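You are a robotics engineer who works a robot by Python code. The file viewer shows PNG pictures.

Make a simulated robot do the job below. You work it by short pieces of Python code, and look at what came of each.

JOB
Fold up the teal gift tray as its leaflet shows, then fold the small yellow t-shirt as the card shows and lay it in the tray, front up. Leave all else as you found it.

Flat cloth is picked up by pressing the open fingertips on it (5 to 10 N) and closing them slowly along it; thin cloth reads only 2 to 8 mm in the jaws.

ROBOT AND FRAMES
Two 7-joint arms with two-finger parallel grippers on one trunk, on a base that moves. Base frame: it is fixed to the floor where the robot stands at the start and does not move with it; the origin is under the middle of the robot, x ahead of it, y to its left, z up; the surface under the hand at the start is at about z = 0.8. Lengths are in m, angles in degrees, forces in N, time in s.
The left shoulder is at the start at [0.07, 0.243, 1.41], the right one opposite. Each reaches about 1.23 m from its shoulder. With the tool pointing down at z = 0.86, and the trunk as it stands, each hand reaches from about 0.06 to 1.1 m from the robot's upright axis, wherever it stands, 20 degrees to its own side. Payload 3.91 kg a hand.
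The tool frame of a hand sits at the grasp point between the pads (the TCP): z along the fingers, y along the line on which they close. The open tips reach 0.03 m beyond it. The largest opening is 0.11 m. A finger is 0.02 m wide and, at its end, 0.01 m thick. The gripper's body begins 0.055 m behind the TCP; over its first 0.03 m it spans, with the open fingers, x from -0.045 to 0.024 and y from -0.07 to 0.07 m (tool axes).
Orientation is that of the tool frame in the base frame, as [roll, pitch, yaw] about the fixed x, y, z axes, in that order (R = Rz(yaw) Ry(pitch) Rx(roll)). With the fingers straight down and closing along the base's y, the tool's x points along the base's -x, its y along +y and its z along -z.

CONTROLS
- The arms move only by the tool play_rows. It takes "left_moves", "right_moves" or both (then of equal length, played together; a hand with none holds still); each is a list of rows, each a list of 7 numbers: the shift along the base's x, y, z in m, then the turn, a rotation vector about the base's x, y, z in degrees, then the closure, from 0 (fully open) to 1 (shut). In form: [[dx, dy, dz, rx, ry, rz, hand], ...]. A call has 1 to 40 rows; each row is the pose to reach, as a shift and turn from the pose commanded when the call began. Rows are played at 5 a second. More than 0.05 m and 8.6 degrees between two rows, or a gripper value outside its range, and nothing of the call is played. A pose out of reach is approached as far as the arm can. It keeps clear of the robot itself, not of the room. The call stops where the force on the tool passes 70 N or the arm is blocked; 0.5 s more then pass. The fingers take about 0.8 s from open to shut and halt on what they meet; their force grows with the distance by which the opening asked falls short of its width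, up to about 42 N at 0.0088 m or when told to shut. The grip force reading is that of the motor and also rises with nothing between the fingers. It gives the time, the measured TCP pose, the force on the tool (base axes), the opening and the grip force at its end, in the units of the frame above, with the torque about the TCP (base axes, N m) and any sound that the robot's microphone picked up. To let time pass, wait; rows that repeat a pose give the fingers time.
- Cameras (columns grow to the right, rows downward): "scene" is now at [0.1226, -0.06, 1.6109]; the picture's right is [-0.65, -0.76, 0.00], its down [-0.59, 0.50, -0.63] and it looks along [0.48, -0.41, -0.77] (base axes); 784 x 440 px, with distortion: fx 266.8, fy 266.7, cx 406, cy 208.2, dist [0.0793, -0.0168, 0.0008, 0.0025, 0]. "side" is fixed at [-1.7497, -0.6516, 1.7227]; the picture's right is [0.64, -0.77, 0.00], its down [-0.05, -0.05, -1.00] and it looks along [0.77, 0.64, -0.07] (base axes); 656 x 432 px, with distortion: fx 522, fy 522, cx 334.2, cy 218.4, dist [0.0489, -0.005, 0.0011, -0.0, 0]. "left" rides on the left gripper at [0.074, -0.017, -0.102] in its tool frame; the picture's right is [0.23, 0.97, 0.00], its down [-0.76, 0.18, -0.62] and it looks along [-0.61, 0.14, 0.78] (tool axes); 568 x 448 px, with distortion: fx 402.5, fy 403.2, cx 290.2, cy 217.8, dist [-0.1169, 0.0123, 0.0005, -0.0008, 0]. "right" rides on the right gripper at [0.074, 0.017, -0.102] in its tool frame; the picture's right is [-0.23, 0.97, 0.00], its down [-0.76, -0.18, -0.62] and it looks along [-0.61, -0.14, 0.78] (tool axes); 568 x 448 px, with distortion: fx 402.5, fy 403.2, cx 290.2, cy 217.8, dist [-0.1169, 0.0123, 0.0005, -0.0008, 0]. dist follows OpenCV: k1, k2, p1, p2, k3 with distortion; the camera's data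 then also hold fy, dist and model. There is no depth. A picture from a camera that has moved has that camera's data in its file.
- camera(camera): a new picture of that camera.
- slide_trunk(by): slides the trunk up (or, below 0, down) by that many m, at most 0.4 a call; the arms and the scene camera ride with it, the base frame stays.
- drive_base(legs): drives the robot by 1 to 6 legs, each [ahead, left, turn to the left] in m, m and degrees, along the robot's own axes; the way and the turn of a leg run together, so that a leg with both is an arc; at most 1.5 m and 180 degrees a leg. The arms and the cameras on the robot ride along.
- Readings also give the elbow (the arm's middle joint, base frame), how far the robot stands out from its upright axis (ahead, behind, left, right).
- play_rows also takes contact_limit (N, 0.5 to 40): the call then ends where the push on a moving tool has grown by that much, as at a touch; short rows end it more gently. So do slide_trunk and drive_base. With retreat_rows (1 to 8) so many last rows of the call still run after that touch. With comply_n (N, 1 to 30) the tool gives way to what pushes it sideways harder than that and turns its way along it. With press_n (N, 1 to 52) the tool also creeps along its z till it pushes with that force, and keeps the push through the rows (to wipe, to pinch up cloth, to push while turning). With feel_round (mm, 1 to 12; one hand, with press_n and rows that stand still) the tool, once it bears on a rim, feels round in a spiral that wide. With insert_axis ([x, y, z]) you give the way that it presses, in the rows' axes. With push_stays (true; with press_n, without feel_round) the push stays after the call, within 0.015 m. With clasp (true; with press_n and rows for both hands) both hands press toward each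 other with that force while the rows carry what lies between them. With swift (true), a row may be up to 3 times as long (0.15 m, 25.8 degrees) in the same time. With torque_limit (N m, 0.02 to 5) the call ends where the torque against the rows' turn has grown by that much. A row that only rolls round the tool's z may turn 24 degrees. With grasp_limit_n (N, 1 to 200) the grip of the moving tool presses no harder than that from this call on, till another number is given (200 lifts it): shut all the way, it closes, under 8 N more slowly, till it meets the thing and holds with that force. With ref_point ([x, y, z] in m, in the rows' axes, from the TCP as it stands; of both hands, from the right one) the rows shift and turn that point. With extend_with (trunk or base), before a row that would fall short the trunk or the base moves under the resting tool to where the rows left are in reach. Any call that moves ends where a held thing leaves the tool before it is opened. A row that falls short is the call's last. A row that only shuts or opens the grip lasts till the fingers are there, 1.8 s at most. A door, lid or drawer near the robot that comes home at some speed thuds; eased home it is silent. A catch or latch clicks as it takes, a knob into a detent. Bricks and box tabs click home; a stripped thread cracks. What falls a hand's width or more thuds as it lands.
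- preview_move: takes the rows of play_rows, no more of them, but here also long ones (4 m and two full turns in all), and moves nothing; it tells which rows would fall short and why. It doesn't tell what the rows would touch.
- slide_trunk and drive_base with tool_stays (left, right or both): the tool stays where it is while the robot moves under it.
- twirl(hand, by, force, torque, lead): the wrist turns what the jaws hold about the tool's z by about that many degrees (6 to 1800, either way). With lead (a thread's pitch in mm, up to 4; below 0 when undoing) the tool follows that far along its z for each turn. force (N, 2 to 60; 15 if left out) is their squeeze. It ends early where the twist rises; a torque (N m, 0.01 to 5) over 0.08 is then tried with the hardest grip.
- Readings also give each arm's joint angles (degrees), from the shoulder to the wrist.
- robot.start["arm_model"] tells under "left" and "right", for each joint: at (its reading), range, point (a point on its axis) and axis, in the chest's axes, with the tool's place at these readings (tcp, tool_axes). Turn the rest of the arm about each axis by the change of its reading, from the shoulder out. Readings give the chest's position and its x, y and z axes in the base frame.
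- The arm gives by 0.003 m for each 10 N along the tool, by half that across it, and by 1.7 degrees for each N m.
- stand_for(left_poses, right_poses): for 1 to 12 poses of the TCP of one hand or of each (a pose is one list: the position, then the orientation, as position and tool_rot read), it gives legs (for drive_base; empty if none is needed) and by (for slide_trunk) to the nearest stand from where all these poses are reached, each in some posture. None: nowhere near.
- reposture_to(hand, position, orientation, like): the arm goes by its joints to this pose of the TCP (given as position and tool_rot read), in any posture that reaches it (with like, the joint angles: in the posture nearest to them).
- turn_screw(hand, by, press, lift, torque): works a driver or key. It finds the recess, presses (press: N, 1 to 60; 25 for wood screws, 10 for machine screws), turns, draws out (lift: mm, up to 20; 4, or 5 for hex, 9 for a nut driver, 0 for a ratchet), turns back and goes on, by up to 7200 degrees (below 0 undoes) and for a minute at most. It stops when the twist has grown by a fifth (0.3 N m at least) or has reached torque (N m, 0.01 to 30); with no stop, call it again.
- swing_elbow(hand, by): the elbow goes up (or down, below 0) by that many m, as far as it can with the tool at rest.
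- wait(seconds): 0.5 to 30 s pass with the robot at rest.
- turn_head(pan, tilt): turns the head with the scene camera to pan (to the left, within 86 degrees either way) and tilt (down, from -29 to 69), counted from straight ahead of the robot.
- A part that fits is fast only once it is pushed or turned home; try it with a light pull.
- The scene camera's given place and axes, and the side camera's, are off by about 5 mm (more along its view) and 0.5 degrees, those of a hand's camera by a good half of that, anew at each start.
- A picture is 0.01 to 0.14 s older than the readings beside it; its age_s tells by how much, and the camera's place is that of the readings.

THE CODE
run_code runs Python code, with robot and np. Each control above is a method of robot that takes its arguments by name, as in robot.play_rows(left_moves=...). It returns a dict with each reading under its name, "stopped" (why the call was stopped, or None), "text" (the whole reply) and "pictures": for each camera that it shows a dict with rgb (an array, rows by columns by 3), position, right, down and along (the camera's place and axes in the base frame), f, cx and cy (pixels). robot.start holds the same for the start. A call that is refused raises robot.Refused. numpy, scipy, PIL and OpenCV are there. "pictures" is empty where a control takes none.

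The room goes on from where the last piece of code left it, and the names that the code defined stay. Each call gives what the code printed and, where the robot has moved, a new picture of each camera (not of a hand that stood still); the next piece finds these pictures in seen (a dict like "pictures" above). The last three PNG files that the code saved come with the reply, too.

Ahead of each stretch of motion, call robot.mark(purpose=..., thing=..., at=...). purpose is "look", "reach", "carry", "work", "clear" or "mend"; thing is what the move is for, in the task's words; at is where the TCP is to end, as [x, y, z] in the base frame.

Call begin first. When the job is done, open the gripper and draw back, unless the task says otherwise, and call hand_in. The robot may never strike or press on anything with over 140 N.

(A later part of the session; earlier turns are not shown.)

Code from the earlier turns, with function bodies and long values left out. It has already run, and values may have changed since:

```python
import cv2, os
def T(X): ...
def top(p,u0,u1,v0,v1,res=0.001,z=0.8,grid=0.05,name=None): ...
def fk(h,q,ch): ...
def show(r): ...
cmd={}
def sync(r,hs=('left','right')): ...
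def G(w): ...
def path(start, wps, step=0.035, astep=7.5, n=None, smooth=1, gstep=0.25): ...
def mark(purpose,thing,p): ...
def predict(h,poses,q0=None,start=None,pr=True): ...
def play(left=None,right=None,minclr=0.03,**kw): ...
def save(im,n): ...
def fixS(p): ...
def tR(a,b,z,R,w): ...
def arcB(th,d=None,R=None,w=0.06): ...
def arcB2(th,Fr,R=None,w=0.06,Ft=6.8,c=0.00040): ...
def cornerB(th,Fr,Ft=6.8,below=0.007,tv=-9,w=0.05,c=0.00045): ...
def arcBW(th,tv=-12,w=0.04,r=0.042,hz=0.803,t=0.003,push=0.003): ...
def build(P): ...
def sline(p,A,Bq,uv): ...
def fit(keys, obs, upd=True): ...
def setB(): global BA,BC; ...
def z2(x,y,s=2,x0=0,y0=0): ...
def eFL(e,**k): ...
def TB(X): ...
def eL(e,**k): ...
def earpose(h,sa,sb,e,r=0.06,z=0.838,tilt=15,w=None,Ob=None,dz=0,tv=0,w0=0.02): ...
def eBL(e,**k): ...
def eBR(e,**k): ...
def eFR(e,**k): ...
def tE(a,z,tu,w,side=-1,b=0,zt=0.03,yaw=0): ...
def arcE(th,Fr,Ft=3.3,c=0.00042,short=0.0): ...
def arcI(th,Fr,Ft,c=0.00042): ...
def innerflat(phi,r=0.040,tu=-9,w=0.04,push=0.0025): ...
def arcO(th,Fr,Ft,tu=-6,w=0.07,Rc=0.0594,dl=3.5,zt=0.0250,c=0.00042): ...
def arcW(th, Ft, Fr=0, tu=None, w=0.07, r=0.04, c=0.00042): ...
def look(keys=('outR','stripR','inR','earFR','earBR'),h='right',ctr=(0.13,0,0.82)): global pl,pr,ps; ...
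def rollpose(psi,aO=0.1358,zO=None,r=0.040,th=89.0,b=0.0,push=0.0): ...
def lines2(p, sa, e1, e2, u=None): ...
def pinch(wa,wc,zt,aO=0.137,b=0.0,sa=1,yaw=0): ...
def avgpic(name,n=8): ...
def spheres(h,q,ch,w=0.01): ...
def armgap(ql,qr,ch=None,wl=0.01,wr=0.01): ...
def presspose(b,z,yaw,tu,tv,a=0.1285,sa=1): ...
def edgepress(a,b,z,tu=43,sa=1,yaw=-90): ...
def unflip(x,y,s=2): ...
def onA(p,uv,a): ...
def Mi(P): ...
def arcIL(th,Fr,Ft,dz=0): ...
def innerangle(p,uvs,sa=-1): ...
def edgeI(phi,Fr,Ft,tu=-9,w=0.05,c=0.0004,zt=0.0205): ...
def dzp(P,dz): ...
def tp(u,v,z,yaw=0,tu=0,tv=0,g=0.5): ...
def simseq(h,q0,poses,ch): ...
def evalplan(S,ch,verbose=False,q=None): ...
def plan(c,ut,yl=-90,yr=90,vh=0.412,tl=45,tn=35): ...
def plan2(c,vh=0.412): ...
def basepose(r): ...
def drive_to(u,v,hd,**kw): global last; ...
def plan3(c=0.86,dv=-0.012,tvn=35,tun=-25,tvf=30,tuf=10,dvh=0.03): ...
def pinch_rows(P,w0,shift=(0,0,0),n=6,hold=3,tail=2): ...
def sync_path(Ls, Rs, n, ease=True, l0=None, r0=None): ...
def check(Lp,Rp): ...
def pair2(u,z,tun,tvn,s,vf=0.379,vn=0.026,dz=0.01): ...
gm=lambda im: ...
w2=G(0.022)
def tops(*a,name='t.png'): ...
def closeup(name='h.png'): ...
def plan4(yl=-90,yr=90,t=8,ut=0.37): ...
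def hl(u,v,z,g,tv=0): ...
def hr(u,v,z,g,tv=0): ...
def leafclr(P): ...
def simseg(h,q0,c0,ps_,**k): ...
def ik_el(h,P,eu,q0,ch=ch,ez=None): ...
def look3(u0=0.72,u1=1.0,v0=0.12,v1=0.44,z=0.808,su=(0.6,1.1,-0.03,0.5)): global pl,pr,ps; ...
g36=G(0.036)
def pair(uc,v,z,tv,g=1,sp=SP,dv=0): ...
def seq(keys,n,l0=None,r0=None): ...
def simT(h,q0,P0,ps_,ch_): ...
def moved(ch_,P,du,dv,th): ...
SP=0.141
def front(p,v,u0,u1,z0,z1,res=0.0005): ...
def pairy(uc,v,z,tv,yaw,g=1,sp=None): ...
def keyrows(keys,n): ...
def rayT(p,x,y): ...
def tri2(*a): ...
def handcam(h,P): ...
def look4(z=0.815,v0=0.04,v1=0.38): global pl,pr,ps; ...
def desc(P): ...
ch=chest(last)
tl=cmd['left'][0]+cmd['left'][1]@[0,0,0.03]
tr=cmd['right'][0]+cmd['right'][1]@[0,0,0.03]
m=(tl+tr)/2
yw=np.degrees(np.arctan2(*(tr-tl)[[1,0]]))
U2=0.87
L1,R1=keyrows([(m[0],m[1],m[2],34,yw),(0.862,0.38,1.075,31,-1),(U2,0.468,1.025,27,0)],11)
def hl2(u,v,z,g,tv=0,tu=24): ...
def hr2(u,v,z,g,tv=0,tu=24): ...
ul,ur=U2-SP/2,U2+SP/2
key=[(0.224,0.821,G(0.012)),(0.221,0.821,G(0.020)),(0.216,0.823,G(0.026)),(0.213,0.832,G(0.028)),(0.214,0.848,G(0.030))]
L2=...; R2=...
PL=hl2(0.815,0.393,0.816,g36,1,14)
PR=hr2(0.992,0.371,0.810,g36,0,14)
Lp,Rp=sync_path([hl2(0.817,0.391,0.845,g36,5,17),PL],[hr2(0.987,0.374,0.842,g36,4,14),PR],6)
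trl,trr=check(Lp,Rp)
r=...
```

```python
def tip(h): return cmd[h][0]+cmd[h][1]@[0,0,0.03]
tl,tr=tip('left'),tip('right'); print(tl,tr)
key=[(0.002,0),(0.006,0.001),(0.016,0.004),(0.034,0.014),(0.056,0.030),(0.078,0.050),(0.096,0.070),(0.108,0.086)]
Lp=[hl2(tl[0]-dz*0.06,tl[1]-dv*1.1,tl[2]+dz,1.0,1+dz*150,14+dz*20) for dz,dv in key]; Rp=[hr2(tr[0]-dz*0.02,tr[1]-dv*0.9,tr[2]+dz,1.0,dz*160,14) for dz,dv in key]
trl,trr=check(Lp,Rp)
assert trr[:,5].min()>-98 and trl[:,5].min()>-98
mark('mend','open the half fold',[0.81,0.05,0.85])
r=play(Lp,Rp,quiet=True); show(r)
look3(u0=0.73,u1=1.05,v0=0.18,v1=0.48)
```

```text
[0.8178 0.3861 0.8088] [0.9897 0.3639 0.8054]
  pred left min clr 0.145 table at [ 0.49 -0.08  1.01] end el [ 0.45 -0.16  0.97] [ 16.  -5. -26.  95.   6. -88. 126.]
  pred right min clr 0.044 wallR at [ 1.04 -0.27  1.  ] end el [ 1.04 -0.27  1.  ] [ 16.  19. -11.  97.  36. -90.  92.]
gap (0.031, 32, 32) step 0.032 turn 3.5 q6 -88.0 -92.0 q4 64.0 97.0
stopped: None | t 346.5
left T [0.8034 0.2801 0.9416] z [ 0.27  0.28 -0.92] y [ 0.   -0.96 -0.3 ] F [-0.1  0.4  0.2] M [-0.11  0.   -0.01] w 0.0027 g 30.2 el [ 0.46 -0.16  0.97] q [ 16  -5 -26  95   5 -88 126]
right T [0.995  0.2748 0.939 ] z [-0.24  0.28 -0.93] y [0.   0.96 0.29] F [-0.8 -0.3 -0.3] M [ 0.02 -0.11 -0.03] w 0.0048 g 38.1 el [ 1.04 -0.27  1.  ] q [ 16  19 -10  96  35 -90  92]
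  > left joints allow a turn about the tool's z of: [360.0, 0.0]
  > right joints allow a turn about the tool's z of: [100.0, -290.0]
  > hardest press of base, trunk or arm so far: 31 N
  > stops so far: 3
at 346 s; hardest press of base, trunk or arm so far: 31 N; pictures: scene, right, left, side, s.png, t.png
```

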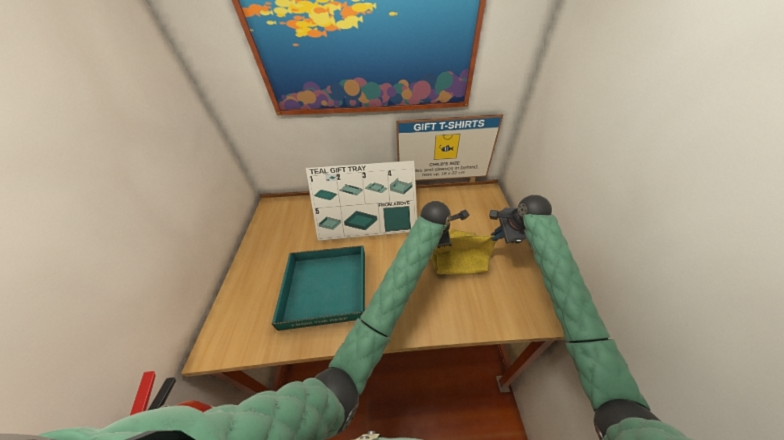

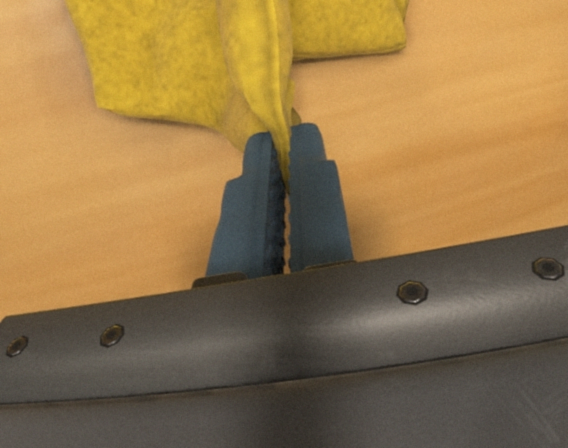

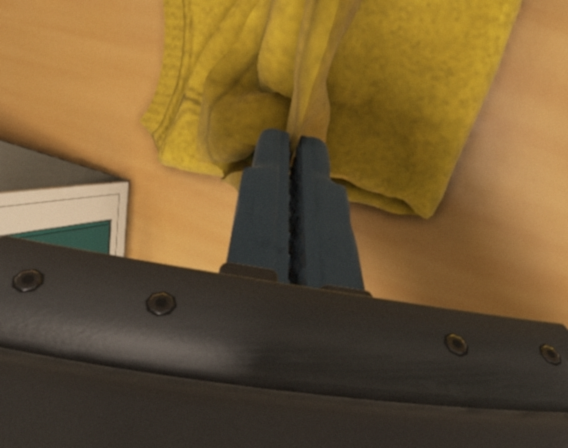

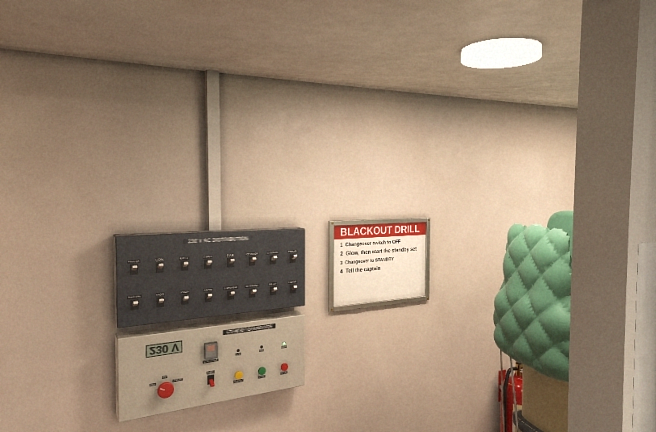

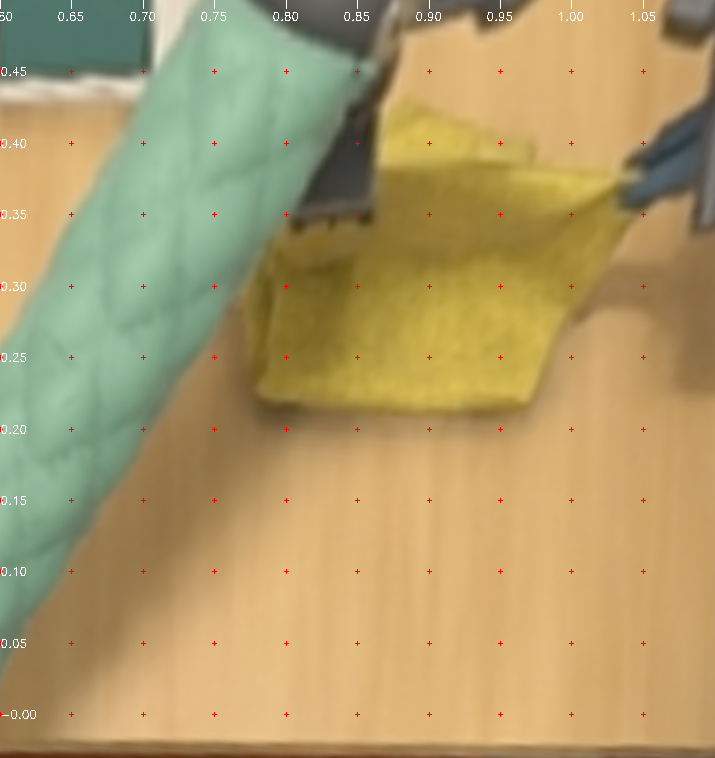

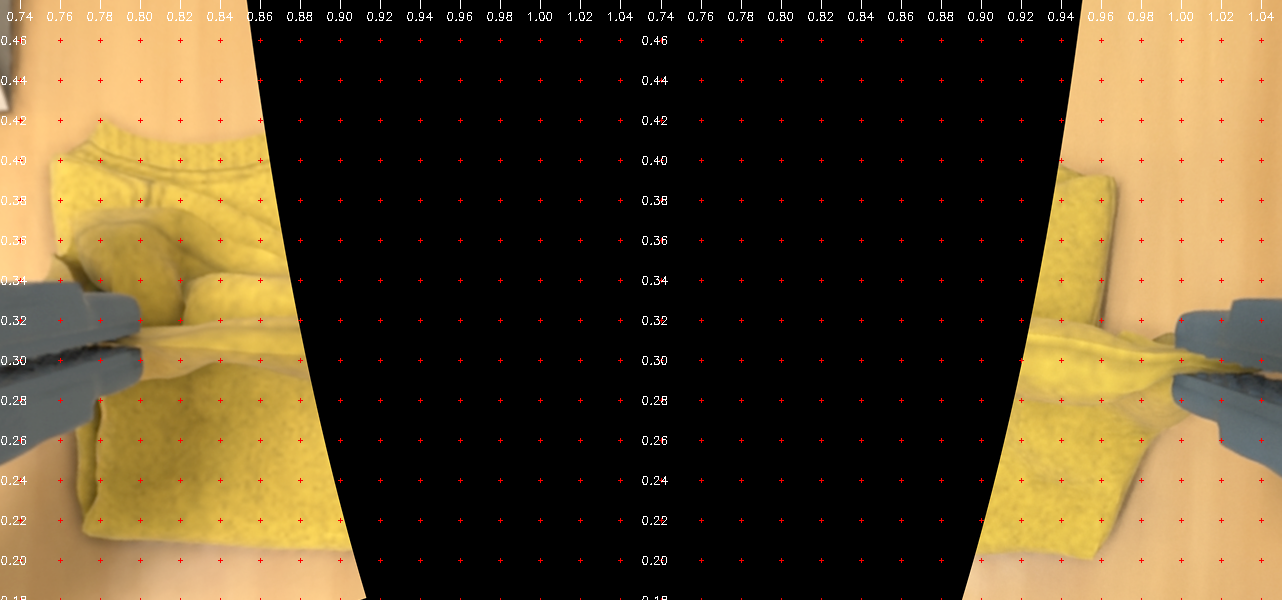

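```python
tl,tr=tip('left'),tip('right'); print(tl,tr)
Lw=[hl2(0.810,0.225,0.972,1,22,21),hl2(0.808,0.16,0.965,1,21,23),hl2(0.808,0.10,0.915,1,16,24),hl2(0.808,0.055,0.86,1,11,24),hl2(0.808,0.034,0.826,1,9,24)]
Rw=[hr2(0.985,0.222,0.962,1,20,9),hr2(0.983,0.162,0.955,1,19,6),hr2(0.983,0.105,0.908,1,15,5),hr2(0.983,0.062,0.857,1,11,5),hr2(0.983,0.042,0.824,1,9,5)]
Lp,Rp=sync_path(Lw,Rw,18)
trl,trr=check(Lp,Rp)
print([ (float(T(fk('right',q,ch)[2][3])[0].round(3)),int(q[5])) for q in trr])
```

```text
[0.8113 0.2915 0.9168] [0.9875 0.2865 0.9134]
  pred left min clr 0.245 ext at [ 0.42 -0.26  0.95] end el [ 0.39 -0.38  0.94] [ -9.  -2. -32. 110.   6. -81. 129.]
  pred right min clr 0.025 wallR at [ 1.06 -0.42  0.99] end el [ 1.05 -0.5   0.99] [ -9.  25. -10. 115.  27. -90.  98.]
gap (0.037, 32, 32) step 0.029 turn 1.9 q6 -90.0 -95.0 q4 97.0 118.0
[(1.039, -91), (1.041, -91), (1.043, -92), (1.046, -93), (1.049, -93), (1.052, -93), (1.055, -94), (1.057, -94), (1.059, -95), (1.059, -94), (1.059, -94), (1.058, -93), (1.057, -92), (1.056, -92), (1.055, -91), (1.054, -91), (1.053, -90), (1.052, -90)]
at 346 s; hardest press of base, trunk or arm so far: 31 N; pictures: none, as the robot has not moved
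```

```python
mark('mend','open the half fold',[0.81,0.04,0.85])
r=robot.swing_elbow(hand='right',by=-0.024); last=r; sync(r,['right']); show(r)
Lw=[hl2(0.810,0.225,0.972,1,24,21),hl2(0.808,0.16,0.965,1,23,23),hl2(0.808,0.10,0.915,1,17,24),hl2(0.808,0.055,0.86,1,11,24),hl2(0.808,0.034,0.826,1,9,24)]
Rw=[hr2(0.985,0.222,0.962,1,25,9),hr2(0.983,0.162,0.955,1,24,6),hr2(0.983,0.105,0.908,1,19,5),hr2(0.983,0.062,0.857,1,13,5),hr2(0.983,0.042,0.824,1,10,5)]
Lp,Rp=sync_path(Lw,Rw,17)
trl,trr=check(Lp,Rp)
print([ (float(T(fk('right',q,ch)[2][3])[0].round(3)),int(q[5])) for q in trr])
assert trr[:,5].min()>-98 and trl[:,5].min()>-98 and max(T(fk('right',q,ch)[2][3])[0] for q in trr)<1.04
r=play(Lp,Rp,quiet=True); show(r)
look3(u0=0.72,u1=1.05,v0=-0.04,v1=0.24)
```

```text
stopped: None | t 347.6
left T [0.8035 0.2804 0.9419] z [ 0.27  0.28 -0.92] y [ 0.   -0.96 -0.3 ] F [-0.3  0.4  0.5] M [-0.12 -0.03 -0.04] w 0.0027 g 30.4 el [ 0.46 -0.16  0.97] q [ 16  -5 -26  95   5 -88 126]
right T [0.9954 0.2752 0.9387] z [-0.24  0.28 -0.93] y [0.   0.96 0.29] F [-1.  -0.1  0. ] M [-0.03 -0.15 -0.02] w 0.0048 g 38.5 el [ 0.98 -0.26  0.98] q [ 15  12  -3  96  28 -94  86]
  > hardest press of base, trunk or arm so far: 31 N
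  > stops so far: 3
  pred left min clr 0.242 ext at [ 0.42 -0.25  0.95] end el [ 0.39 -0.38  0.94] [ -8.  -2. -32. 110.   6. -82. 130.]
  pred right min clr 0.078 wallR at [ 0.98 -0.27  0.98] end el [ 0.97 -0.5   0.96] [-10.  16.  -2. 116.  21. -93.  89.]
gap (0.036, 32, 32) step 0.031 turn 2.4 q6 -89.0 -95.0 q4 97.0 120.0
[(0.977, -94), (0.977, -94), (0.978, -94), (0.979, -94), (0.978, -93), (0.978, -93), (0.978, -93), (0.977, -93), (0.977, -94), (0.976, -94), (0.975, -94), (0.974, -94), (0.973, -94), (0.973, -94), (0.972, -93), (0.971, -93), (0.971, -93)]
stopped: None | t 352.2
left T [0.7959 0.0276 0.8501] z [ 0.41  0.15 -0.9 ] y [ 0.01 -0.99 -0.16] F [-0.3 -0.1  0.8] M [ 0.04 -0.01  0.  ] w 0.0027 g 30.6 el [ 0.39 -0.38  0.94] q [ -8  -2 -32 110   7 -81 129]
right T [0.9858 0.0378 0.853 ] z [-0.09  0.17 -0.98] y [-0.    0.98  0.17] F [-0.6  0.1  0.3] M [ 0.05 -0.07  0.01] w 0.0046 g 38.7 el [ 0.97 -0.49  0.96] q [-10  16  -2 115  20 -93  88]
  > left joints allow a turn about the tool's z of: [360.0, -10.0]
  > right joints allow a turn about the tool's z of: [70.0, -310.0]
  > hardest press of base, trunk or arm so far: 31 N
  > stops so far: 3
at 352 s; hardest press of base, trunk or arm so far: 31 N; pictures: scene, right, left, side, s.png, t.png
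```

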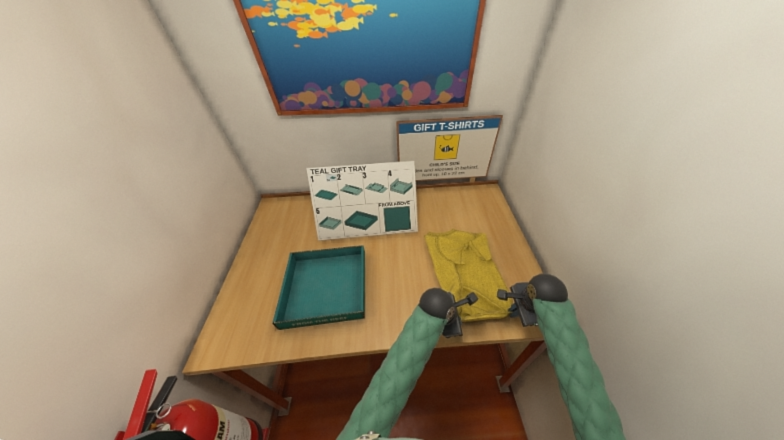

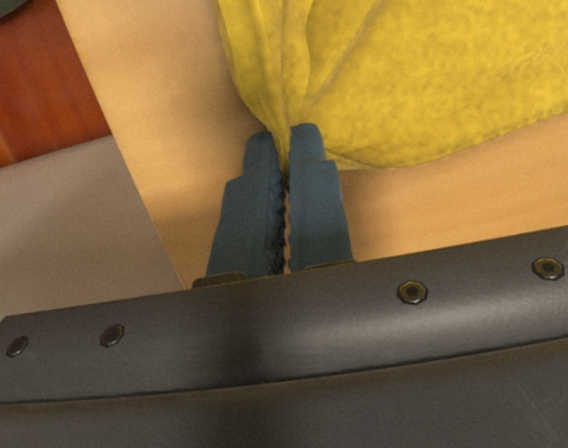

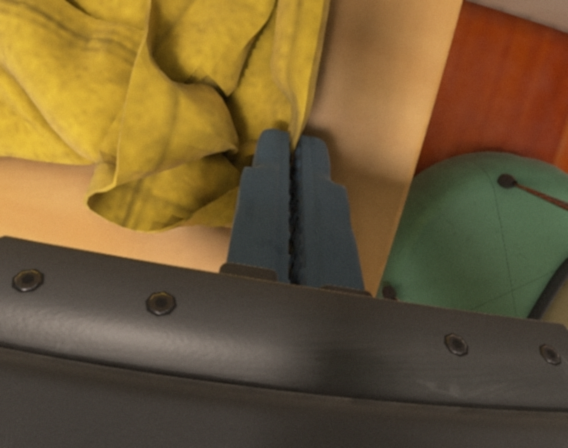

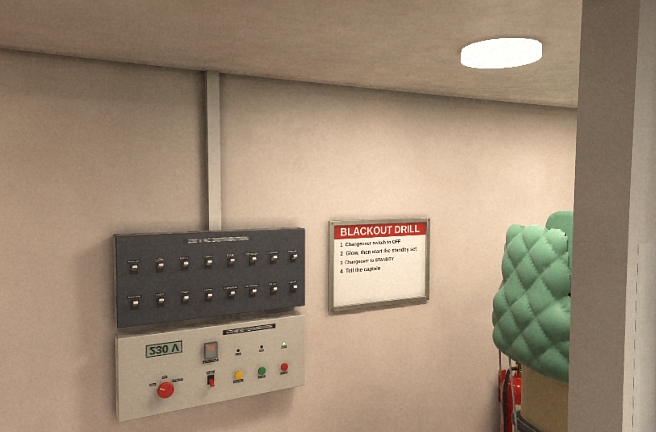

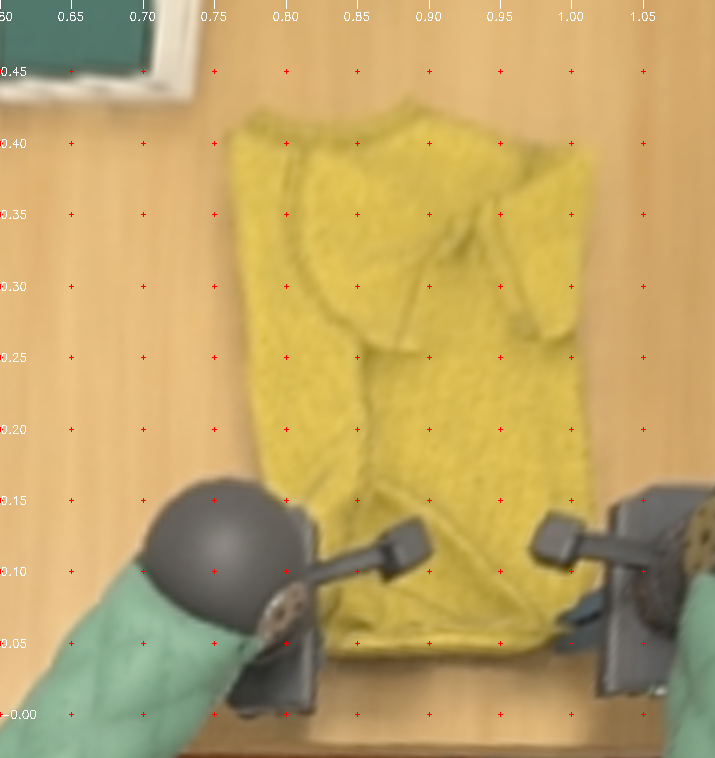

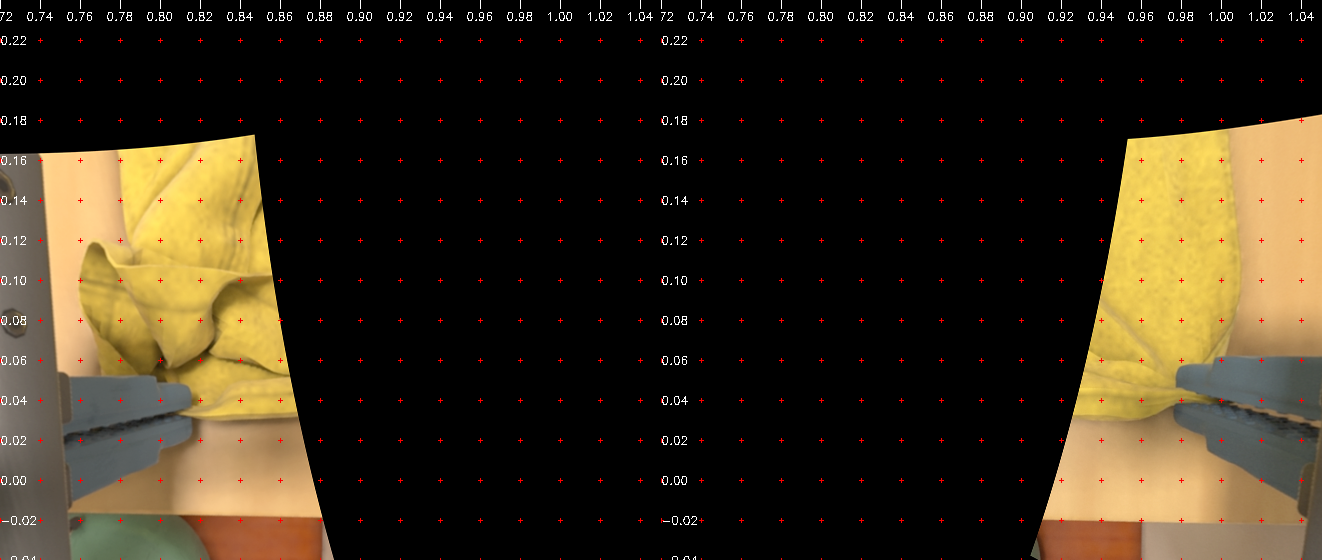

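```python
pl=avgpic('left',12); ps=fixS(avgpic('scene',16))
save(cv2.resize(gm(pl['rgb'])[0:260,20:360],None,fx=3.4,fy=3.4,interpolation=cv2.INTER_CUBIC),'h.png')
im=top(dict(ps,rgb=gm(ps['rgb'])),0.72,1.06,0.0,0.46,0.0005,0.806,0.05)
g_=im.astype(float); bl=cv2.GaussianBlur(g_,(0,0),9); save(np.clip(g_+1.3*(g_-bl),0,255).astype(np.uint8),'s.png')
```

```text
at 352 s; hardest press of base, trunk or arm so far: 31 N; pictures: h.png, s.png
```

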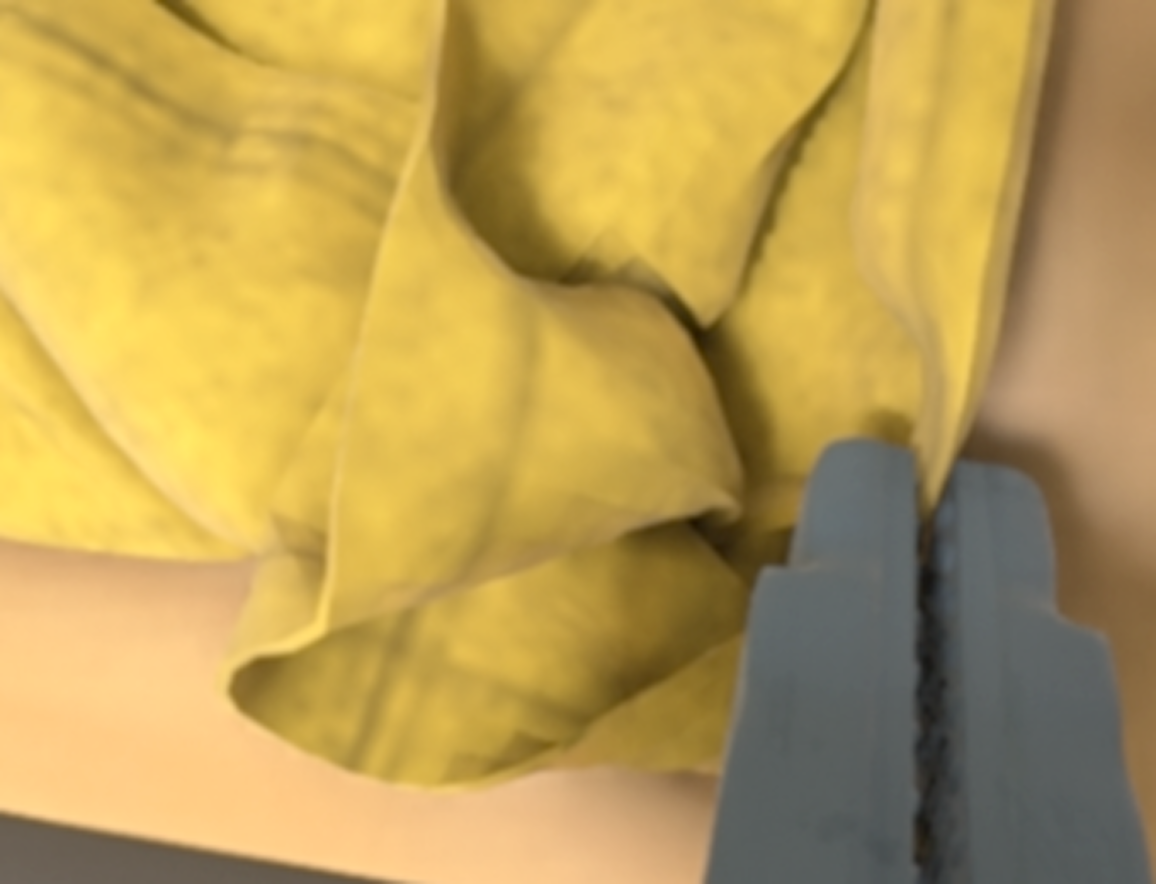

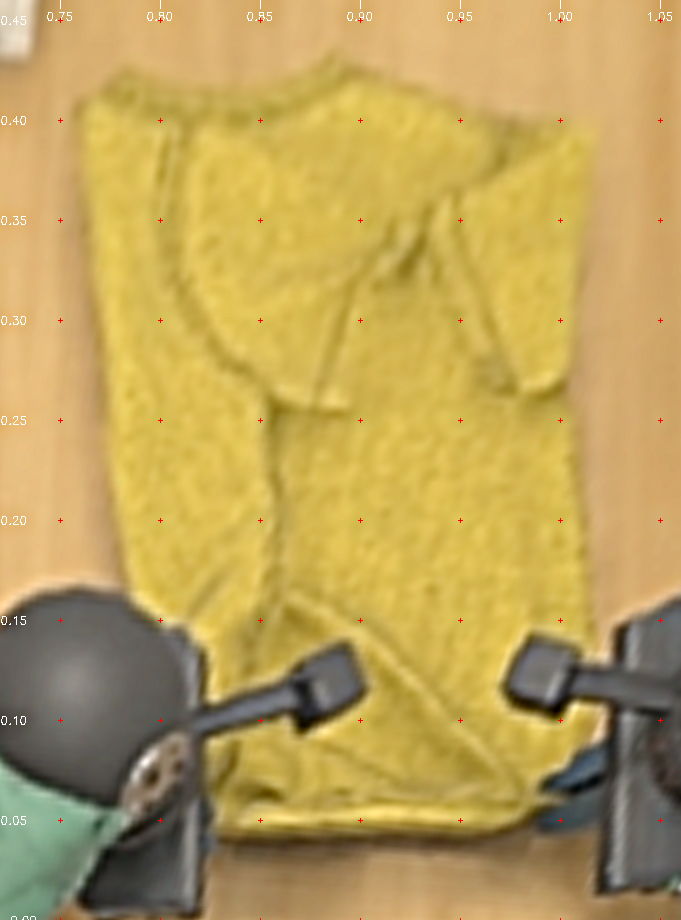

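```python
pl0=pl; ps0=ps
key=[(0.030,0.820,G(0.010)),(0.025,0.817,G(0.018)),(0.017,0.815,w2),(0.006,0.815,w2),(-0.004,0.819,w2),(-0.008,0.836,G(0.026))]
Lp=[hl2(0.808,v,z,g,9,24) for v,z,g in key]
Lp+=path(Lp[-1],[hl2(0.795,0.02,0.875,G(0.036),9,18),hl2(0.772,0.085,0.88,G(0.044),7,10)],n=7)
c,trl=predict('left',Lp); print(trl[:,5].min(),min(armgap(q,last['right_joint angles'],ch,0.04) for q in trl))
mark('mend','reach for the turned-back hem corner',Lp[-1][0])
r=play(Lp,quiet=True); show(r)
pl=avgpic('left',12); ps=fixS(avgpic('scene',12))
save(cv2.resize(gm(pl['rgb'])[0:270,120:460],None,fx=3.4,fy=3.4,interpolation=cv2.INTER_CUBIC),'h.png')
top(dict(pl,rgb=gm(pl['rgb'])),0.70,0.92,-0.03,0.22,0.0003,0.81,0.02,'t.png')
```

```text
pred left min clr 0.255 ext at [ 0.42 -0.31  0.94] end el [ 0.42 -0.31  0.94] [  -1.   -3.  -31.  111.   -0. -100.  131.]
-99.59031091254147 (0.038, 32, 32)
stopped: None | t 355.2
left T [0.7676 0.0799 0.9056] z [ 0.17  0.12 -0.98] y [-0.   -0.99 -0.12] F [-0.1 -0.2  0.1] M [ 0.01 -0.04  0.01] w 0.0437 g 0.1 el [ 0.42 -0.31  0.94] q [   0   -3  -31  110    0 -100  131]
right T [0.9859 0.0379 0.853 ] z [-0.09  0.17 -0.98] y [-0.    0.98  0.17] F [-0.7 -0.1  0.3] M [ 0.06 -0.09  0.  ] w 0.0046 g 38.6 el [ 0.97 -0.49  0.96] q [-10  16  -2 115  20 -93  88]
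  > left joints allow a turn about the tool's z of: [360.0, -10.0]
  > hardest press of base, trunk or arm so far: 31 N
  > stops so far: 3
at 355 s; hardest press of base, trunk or arm so far: 31 N; pictures: scene, left, side, h.png, t.png
```

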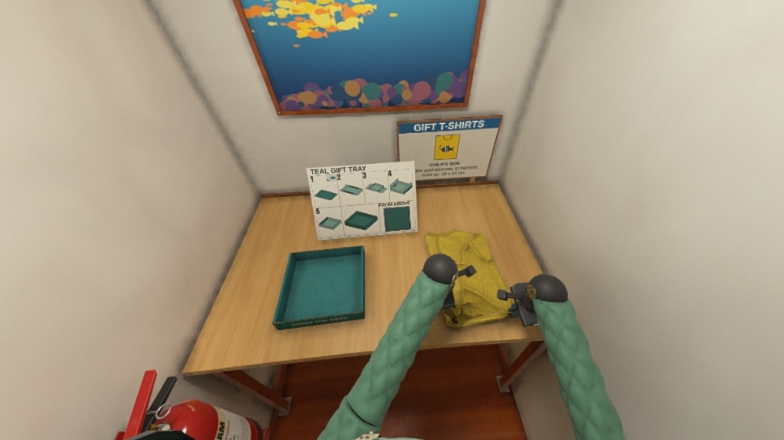

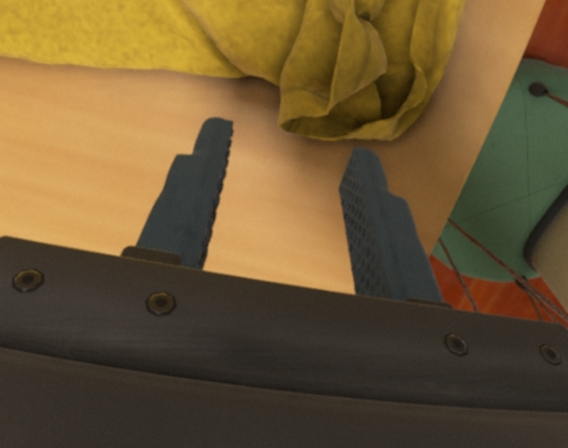

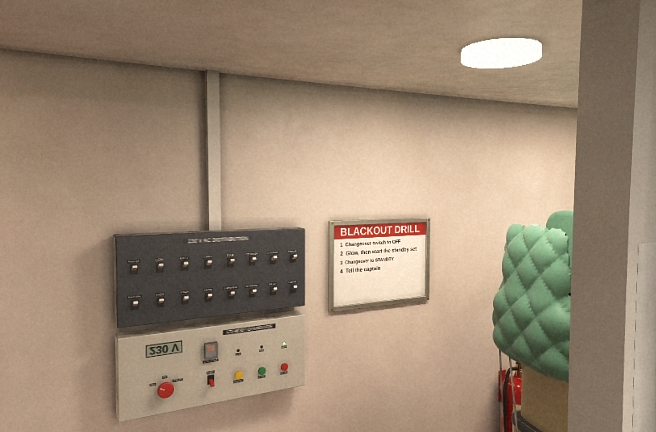

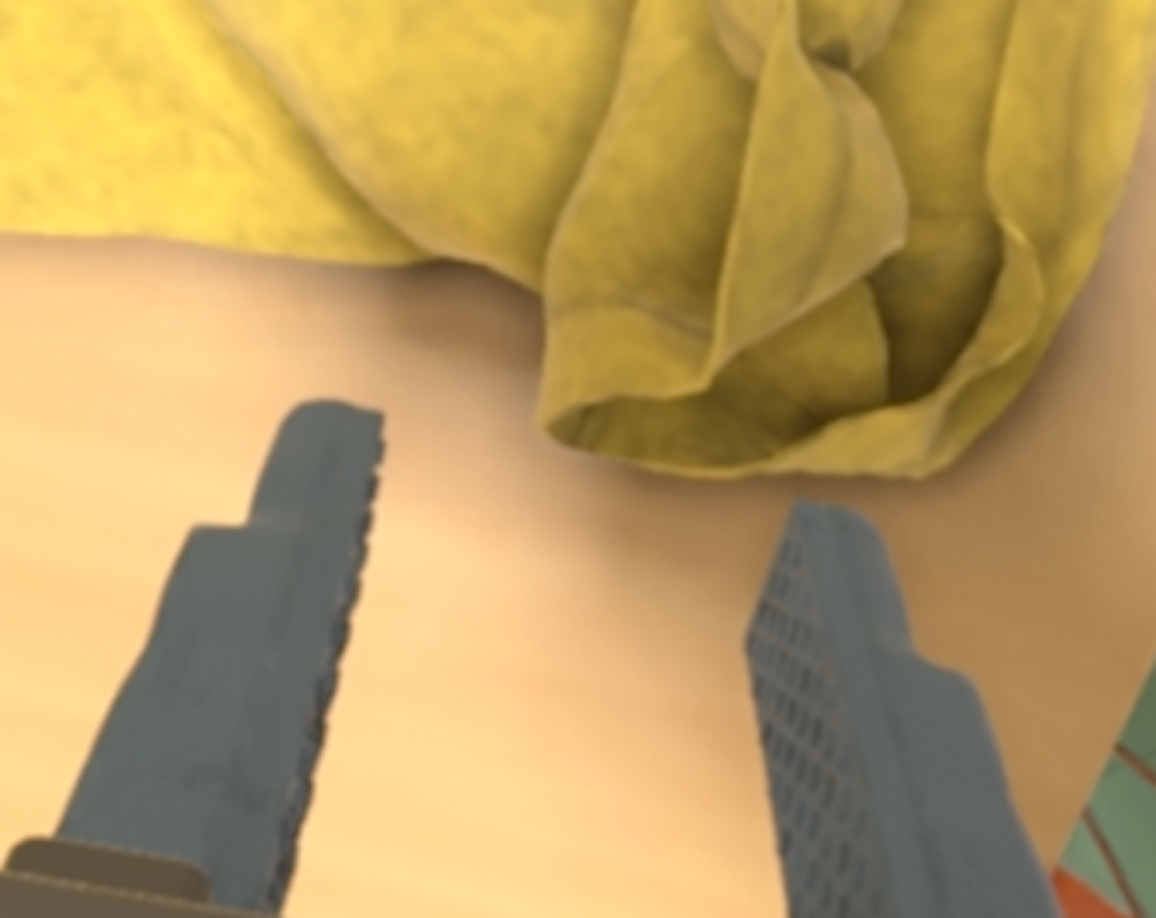

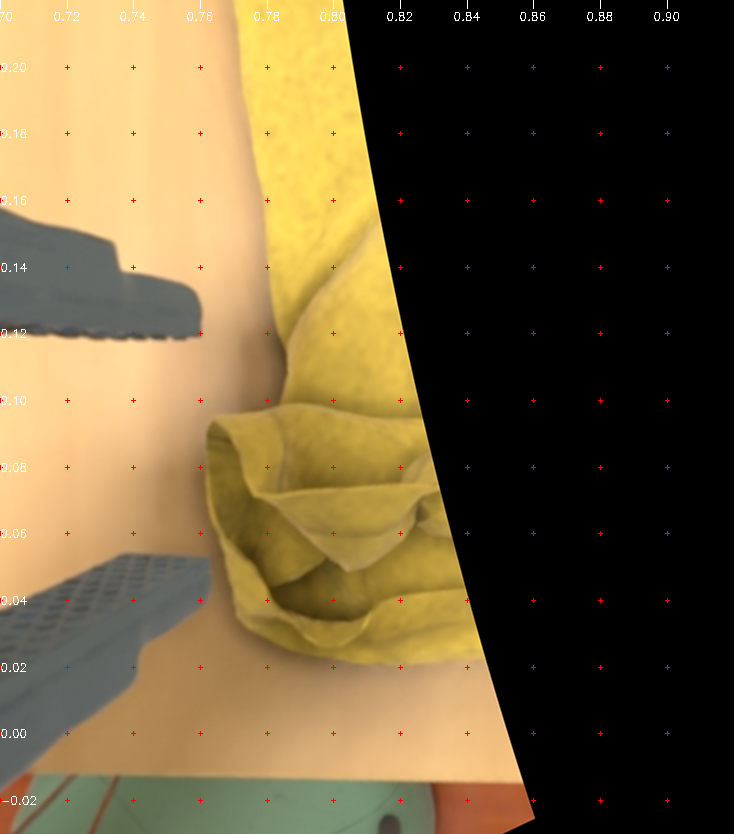

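```python
A=lambda x,y:(pl0,20+x/3.4,y/3.4); B_=lambda x,y:(pl,120+x/3.4,y/3.4)
print('tip',tri2(A(228,690),B_(541,425)))
print('kink',tri2(A(325,630),B_(712,388)))
print('point',tri2(A(740,505),B_(903,243)))
print('seam',tri2(A(345,768),B_(600,455)),tri2(A(345,768),B_(570,445)))
im=cv2.resize(pl['rgb'][85:155,265:375],None,fx=10,fy=10,interpolation=cv2.INTER_CUBIC).astype(float).mean(2)
im=np.clip((im-im.min())/(np.percentile(im,75)-im.min()),0,1)*255; save(np.dstack([im]*3).astype(np.uint8),'h.png')
save(cv2.resize(gm(ps['rgb'])[270:335,435:525],None,fx=11,fy=11,interpolation=cv2.INTER_CUBIC),'s.png')
```

```text
tip (array([0.7793, 0.0924, 0.856 ]), [0.0025, 0.0025])
kink (array([0.7923, 0.0747, 0.8741]), [0.0021, 0.0021])
point (array([0.806 , 0.052 , 0.8299]), [0.0004, 0.0004])
seam (array([0.7726, 0.0845, 0.8457]), [0.0007, 0.0007]) (array([0.7698, 0.0887, 0.8363]), [0.0002, 0.0002])
at 355 s; hardest press of base, trunk or arm so far: 31 N; pictures: h.png, s.png
```

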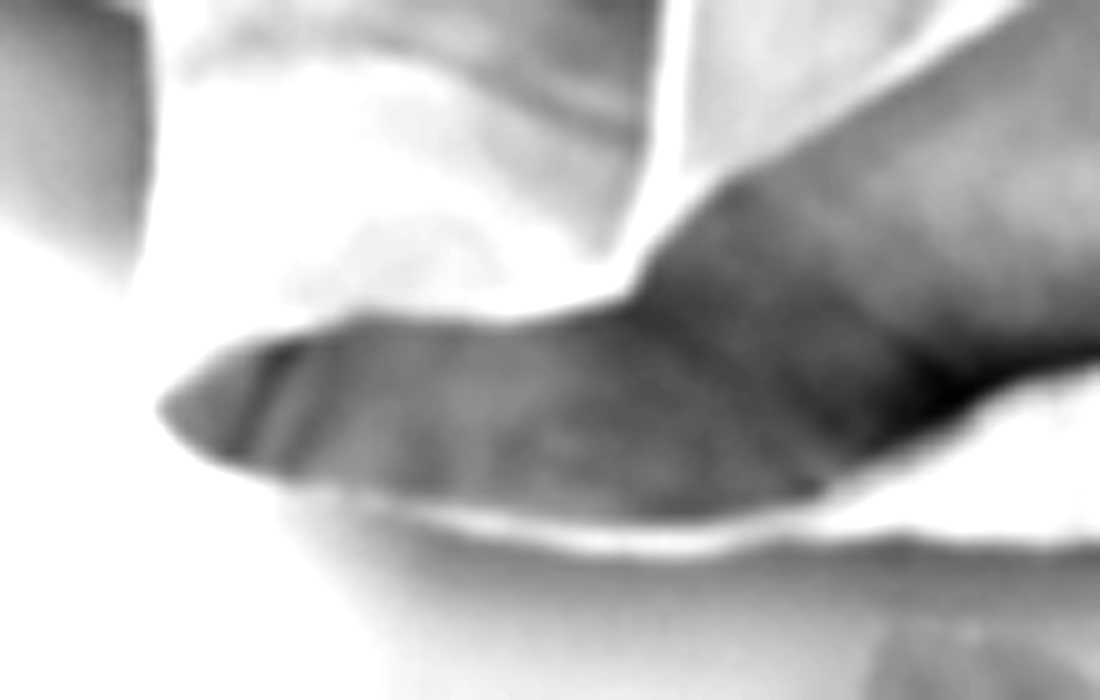

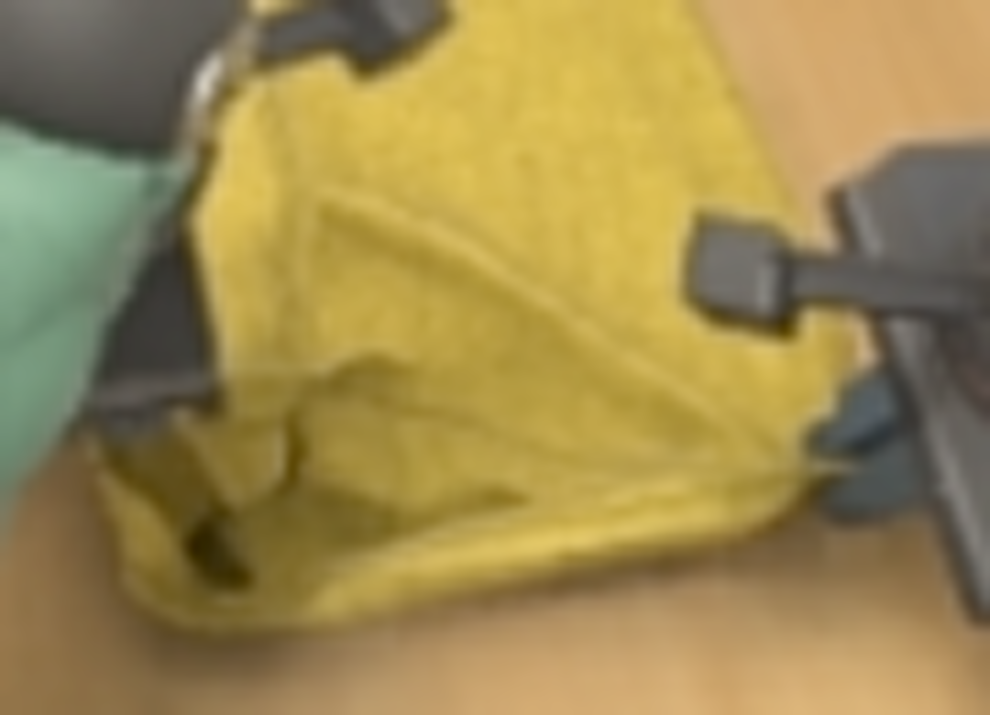

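```python
g32=G(0.032)
P1=hl2(0.759,0.088,0.862,g32,6,26); P2=hl2(0.779,0.088,0.828,g32,6,30)
Lp=path(cmd['left'],[P1,P2],n=7)
Lp+=[(P2[0],P2[1],G(w)) for w in (0.022,0.012,0.0,0.0)]
c,trl=predict('left',Lp); print(trl[:,5].min())
mark('mend','grip the turned-back hem corner',P2[0])
r=play(Lp,quiet=True); show(r)
pl=avgpic('left',12); ps=fixS(avgpic('scene',12))
save(cv2.resize(gm(pl['rgb'])[0:270,120:460],None,fx=3.4,fy=3.4,interpolation=cv2.INTER_CUBIC),'h.png')
```

```text
pred left min clr 0.249 ext at [ 0.39 -0.34  0.94] end el [ 0.39 -0.35  0.94] [ -6.  -2. -24. 107.  18. -81. 122.]
-98.20514635280661
stopped: None | t 363.1
left T [0.7641 0.0832 0.8505] z [ 0.5   0.09 -0.86] y [ 0.   -0.99 -0.1 ] F [-0.5  0.2  0.5] M [-0.03 -0.03 -0.03] w 0.0022 g 4.3 el [ 0.4  -0.35  0.94] q [ -6  -2 -24 107  18 -81 122]
right T [0.9859 0.0378 0.853 ] z [-0.09  0.17 -0.98] y [-0.    0.98  0.17] F [-0.4 -0.1  0.5] M [ 0.07 -0.05  0.01] w 0.0046 g 38.4 el [ 0.97 -0.49  0.96] q [-10  16  -2 115  20 -93  88]
  > left joints allow a turn about the tool's z of: [360.0, -10.0]
  > hardest press of base, trunk or arm so far: 31 N
  > stops so far: 3
at 363 s; hardest press of base, trunk or arm so far: 31 N; pictures: scene, left, side, h.png
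```

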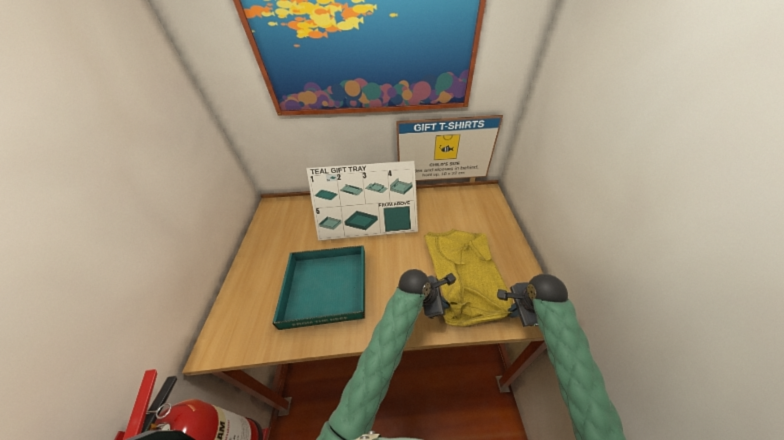

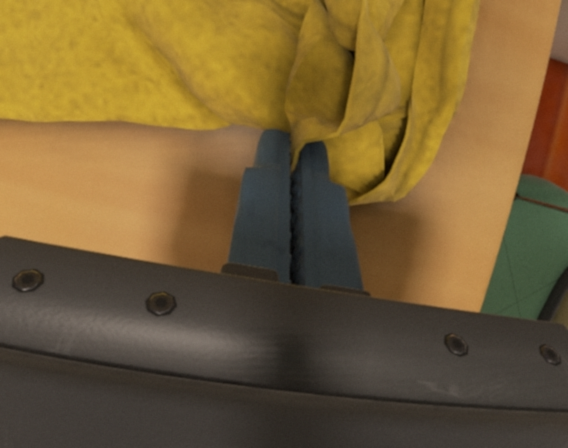

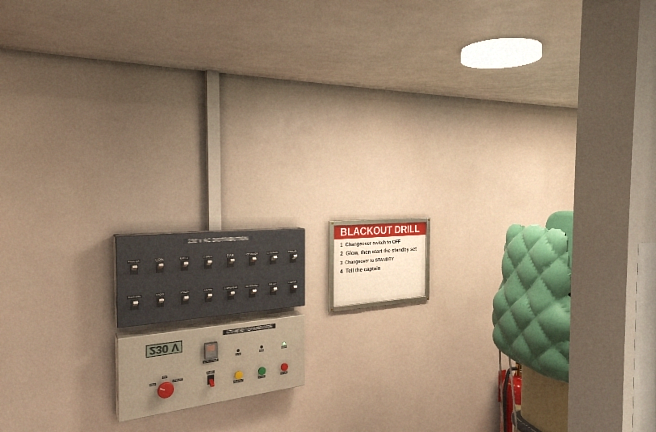

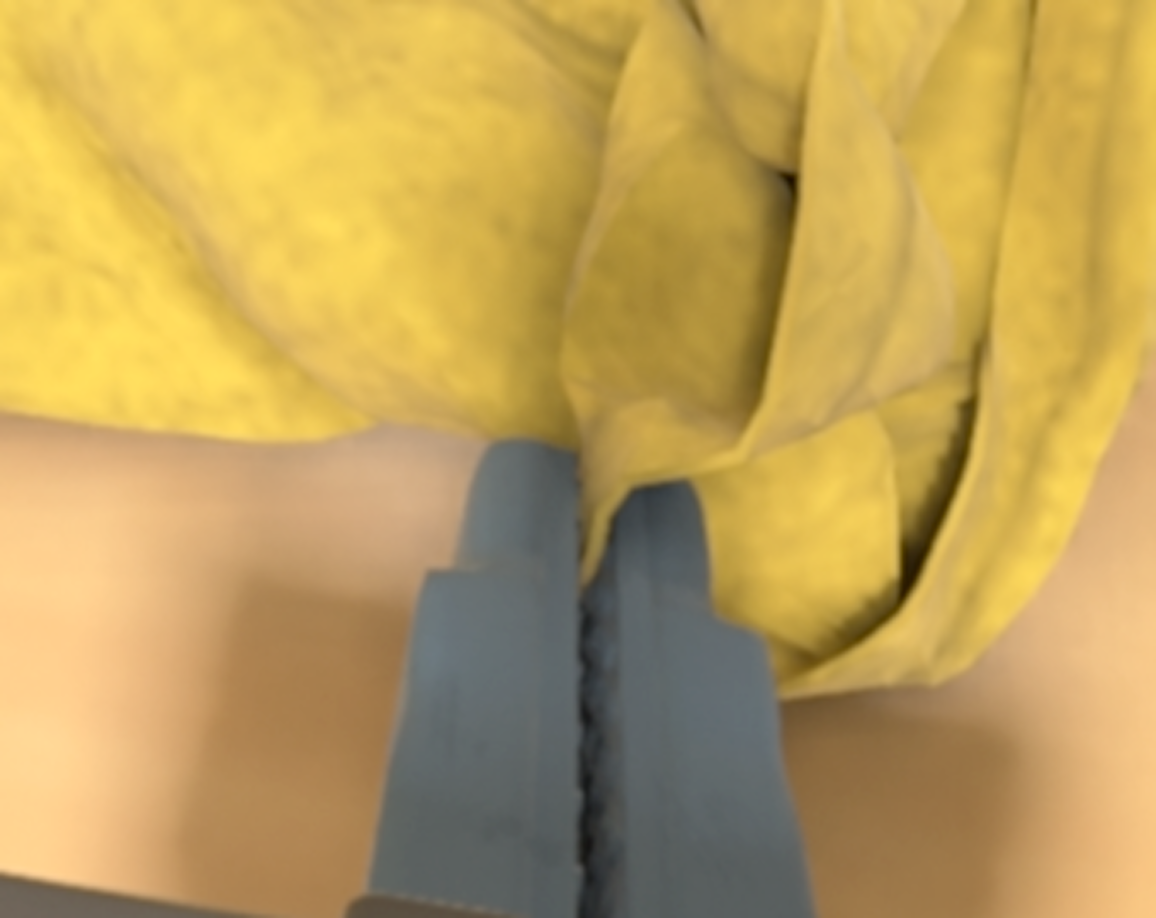

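```python
Lp=path(cmd['left'],[hl2(0.768,0.065,0.858,1,9,32),hl2(0.742,0.015,0.858,1,10,36),hl2(0.712,-0.004,0.832,1,9,40)],n=11)
c,trl=predict('left',Lp); print(trl[:,5].min(),trl[-1].round())
mark('mend','straighten the hem',Lp[-1][0])
r=play(Lp,quiet=True); show(r)
look3(u0=0.68,u1=1.02,v0=-0.04,v1=0.24)
```

```text
pred left min clr 0.246 wallL at [ 0.3  -0.46  0.96] end el [ 0.3  -0.46  0.96] [-19.   5. -21. 118.  28. -71. 116.]
-81.16959155174737 [-19.   5. -21. 118.  28. -71. 116.]
stopped: None | t 365.8
left T [ 0.6924 -0.0096  0.8511] z [ 0.64  0.12 -0.76] y [ 0.01 -0.99 -0.16] F [0.9 0.6 0.6] M [-0.03  0.01 -0.02] w 0.0022 g 4.3 el [ 0.3  -0.46  0.96] q [-19   5 -21 118  28 -71 116]
right T [0.9855 0.0377 0.8529] z [-0.09  0.17 -0.98] y [-0.    0.98  0.17] F [-1.8 -0.5  0.3] M [ 0.09 -0.08  0.  ] w 0.0046 g 37.8 el [ 0.97 -0.49  0.96] q [-10  16  -2 115  21 -93  88]
  > left joints allow a turn about the tool's z of: [360.0, -20.0]
  > hardest press of base, trunk or arm so far: 31 N
  > stops so far: 3
at 366 s; hardest press of base, trunk or arm so far: 31 N; pictures: scene, left, side, s.png, t.png
```

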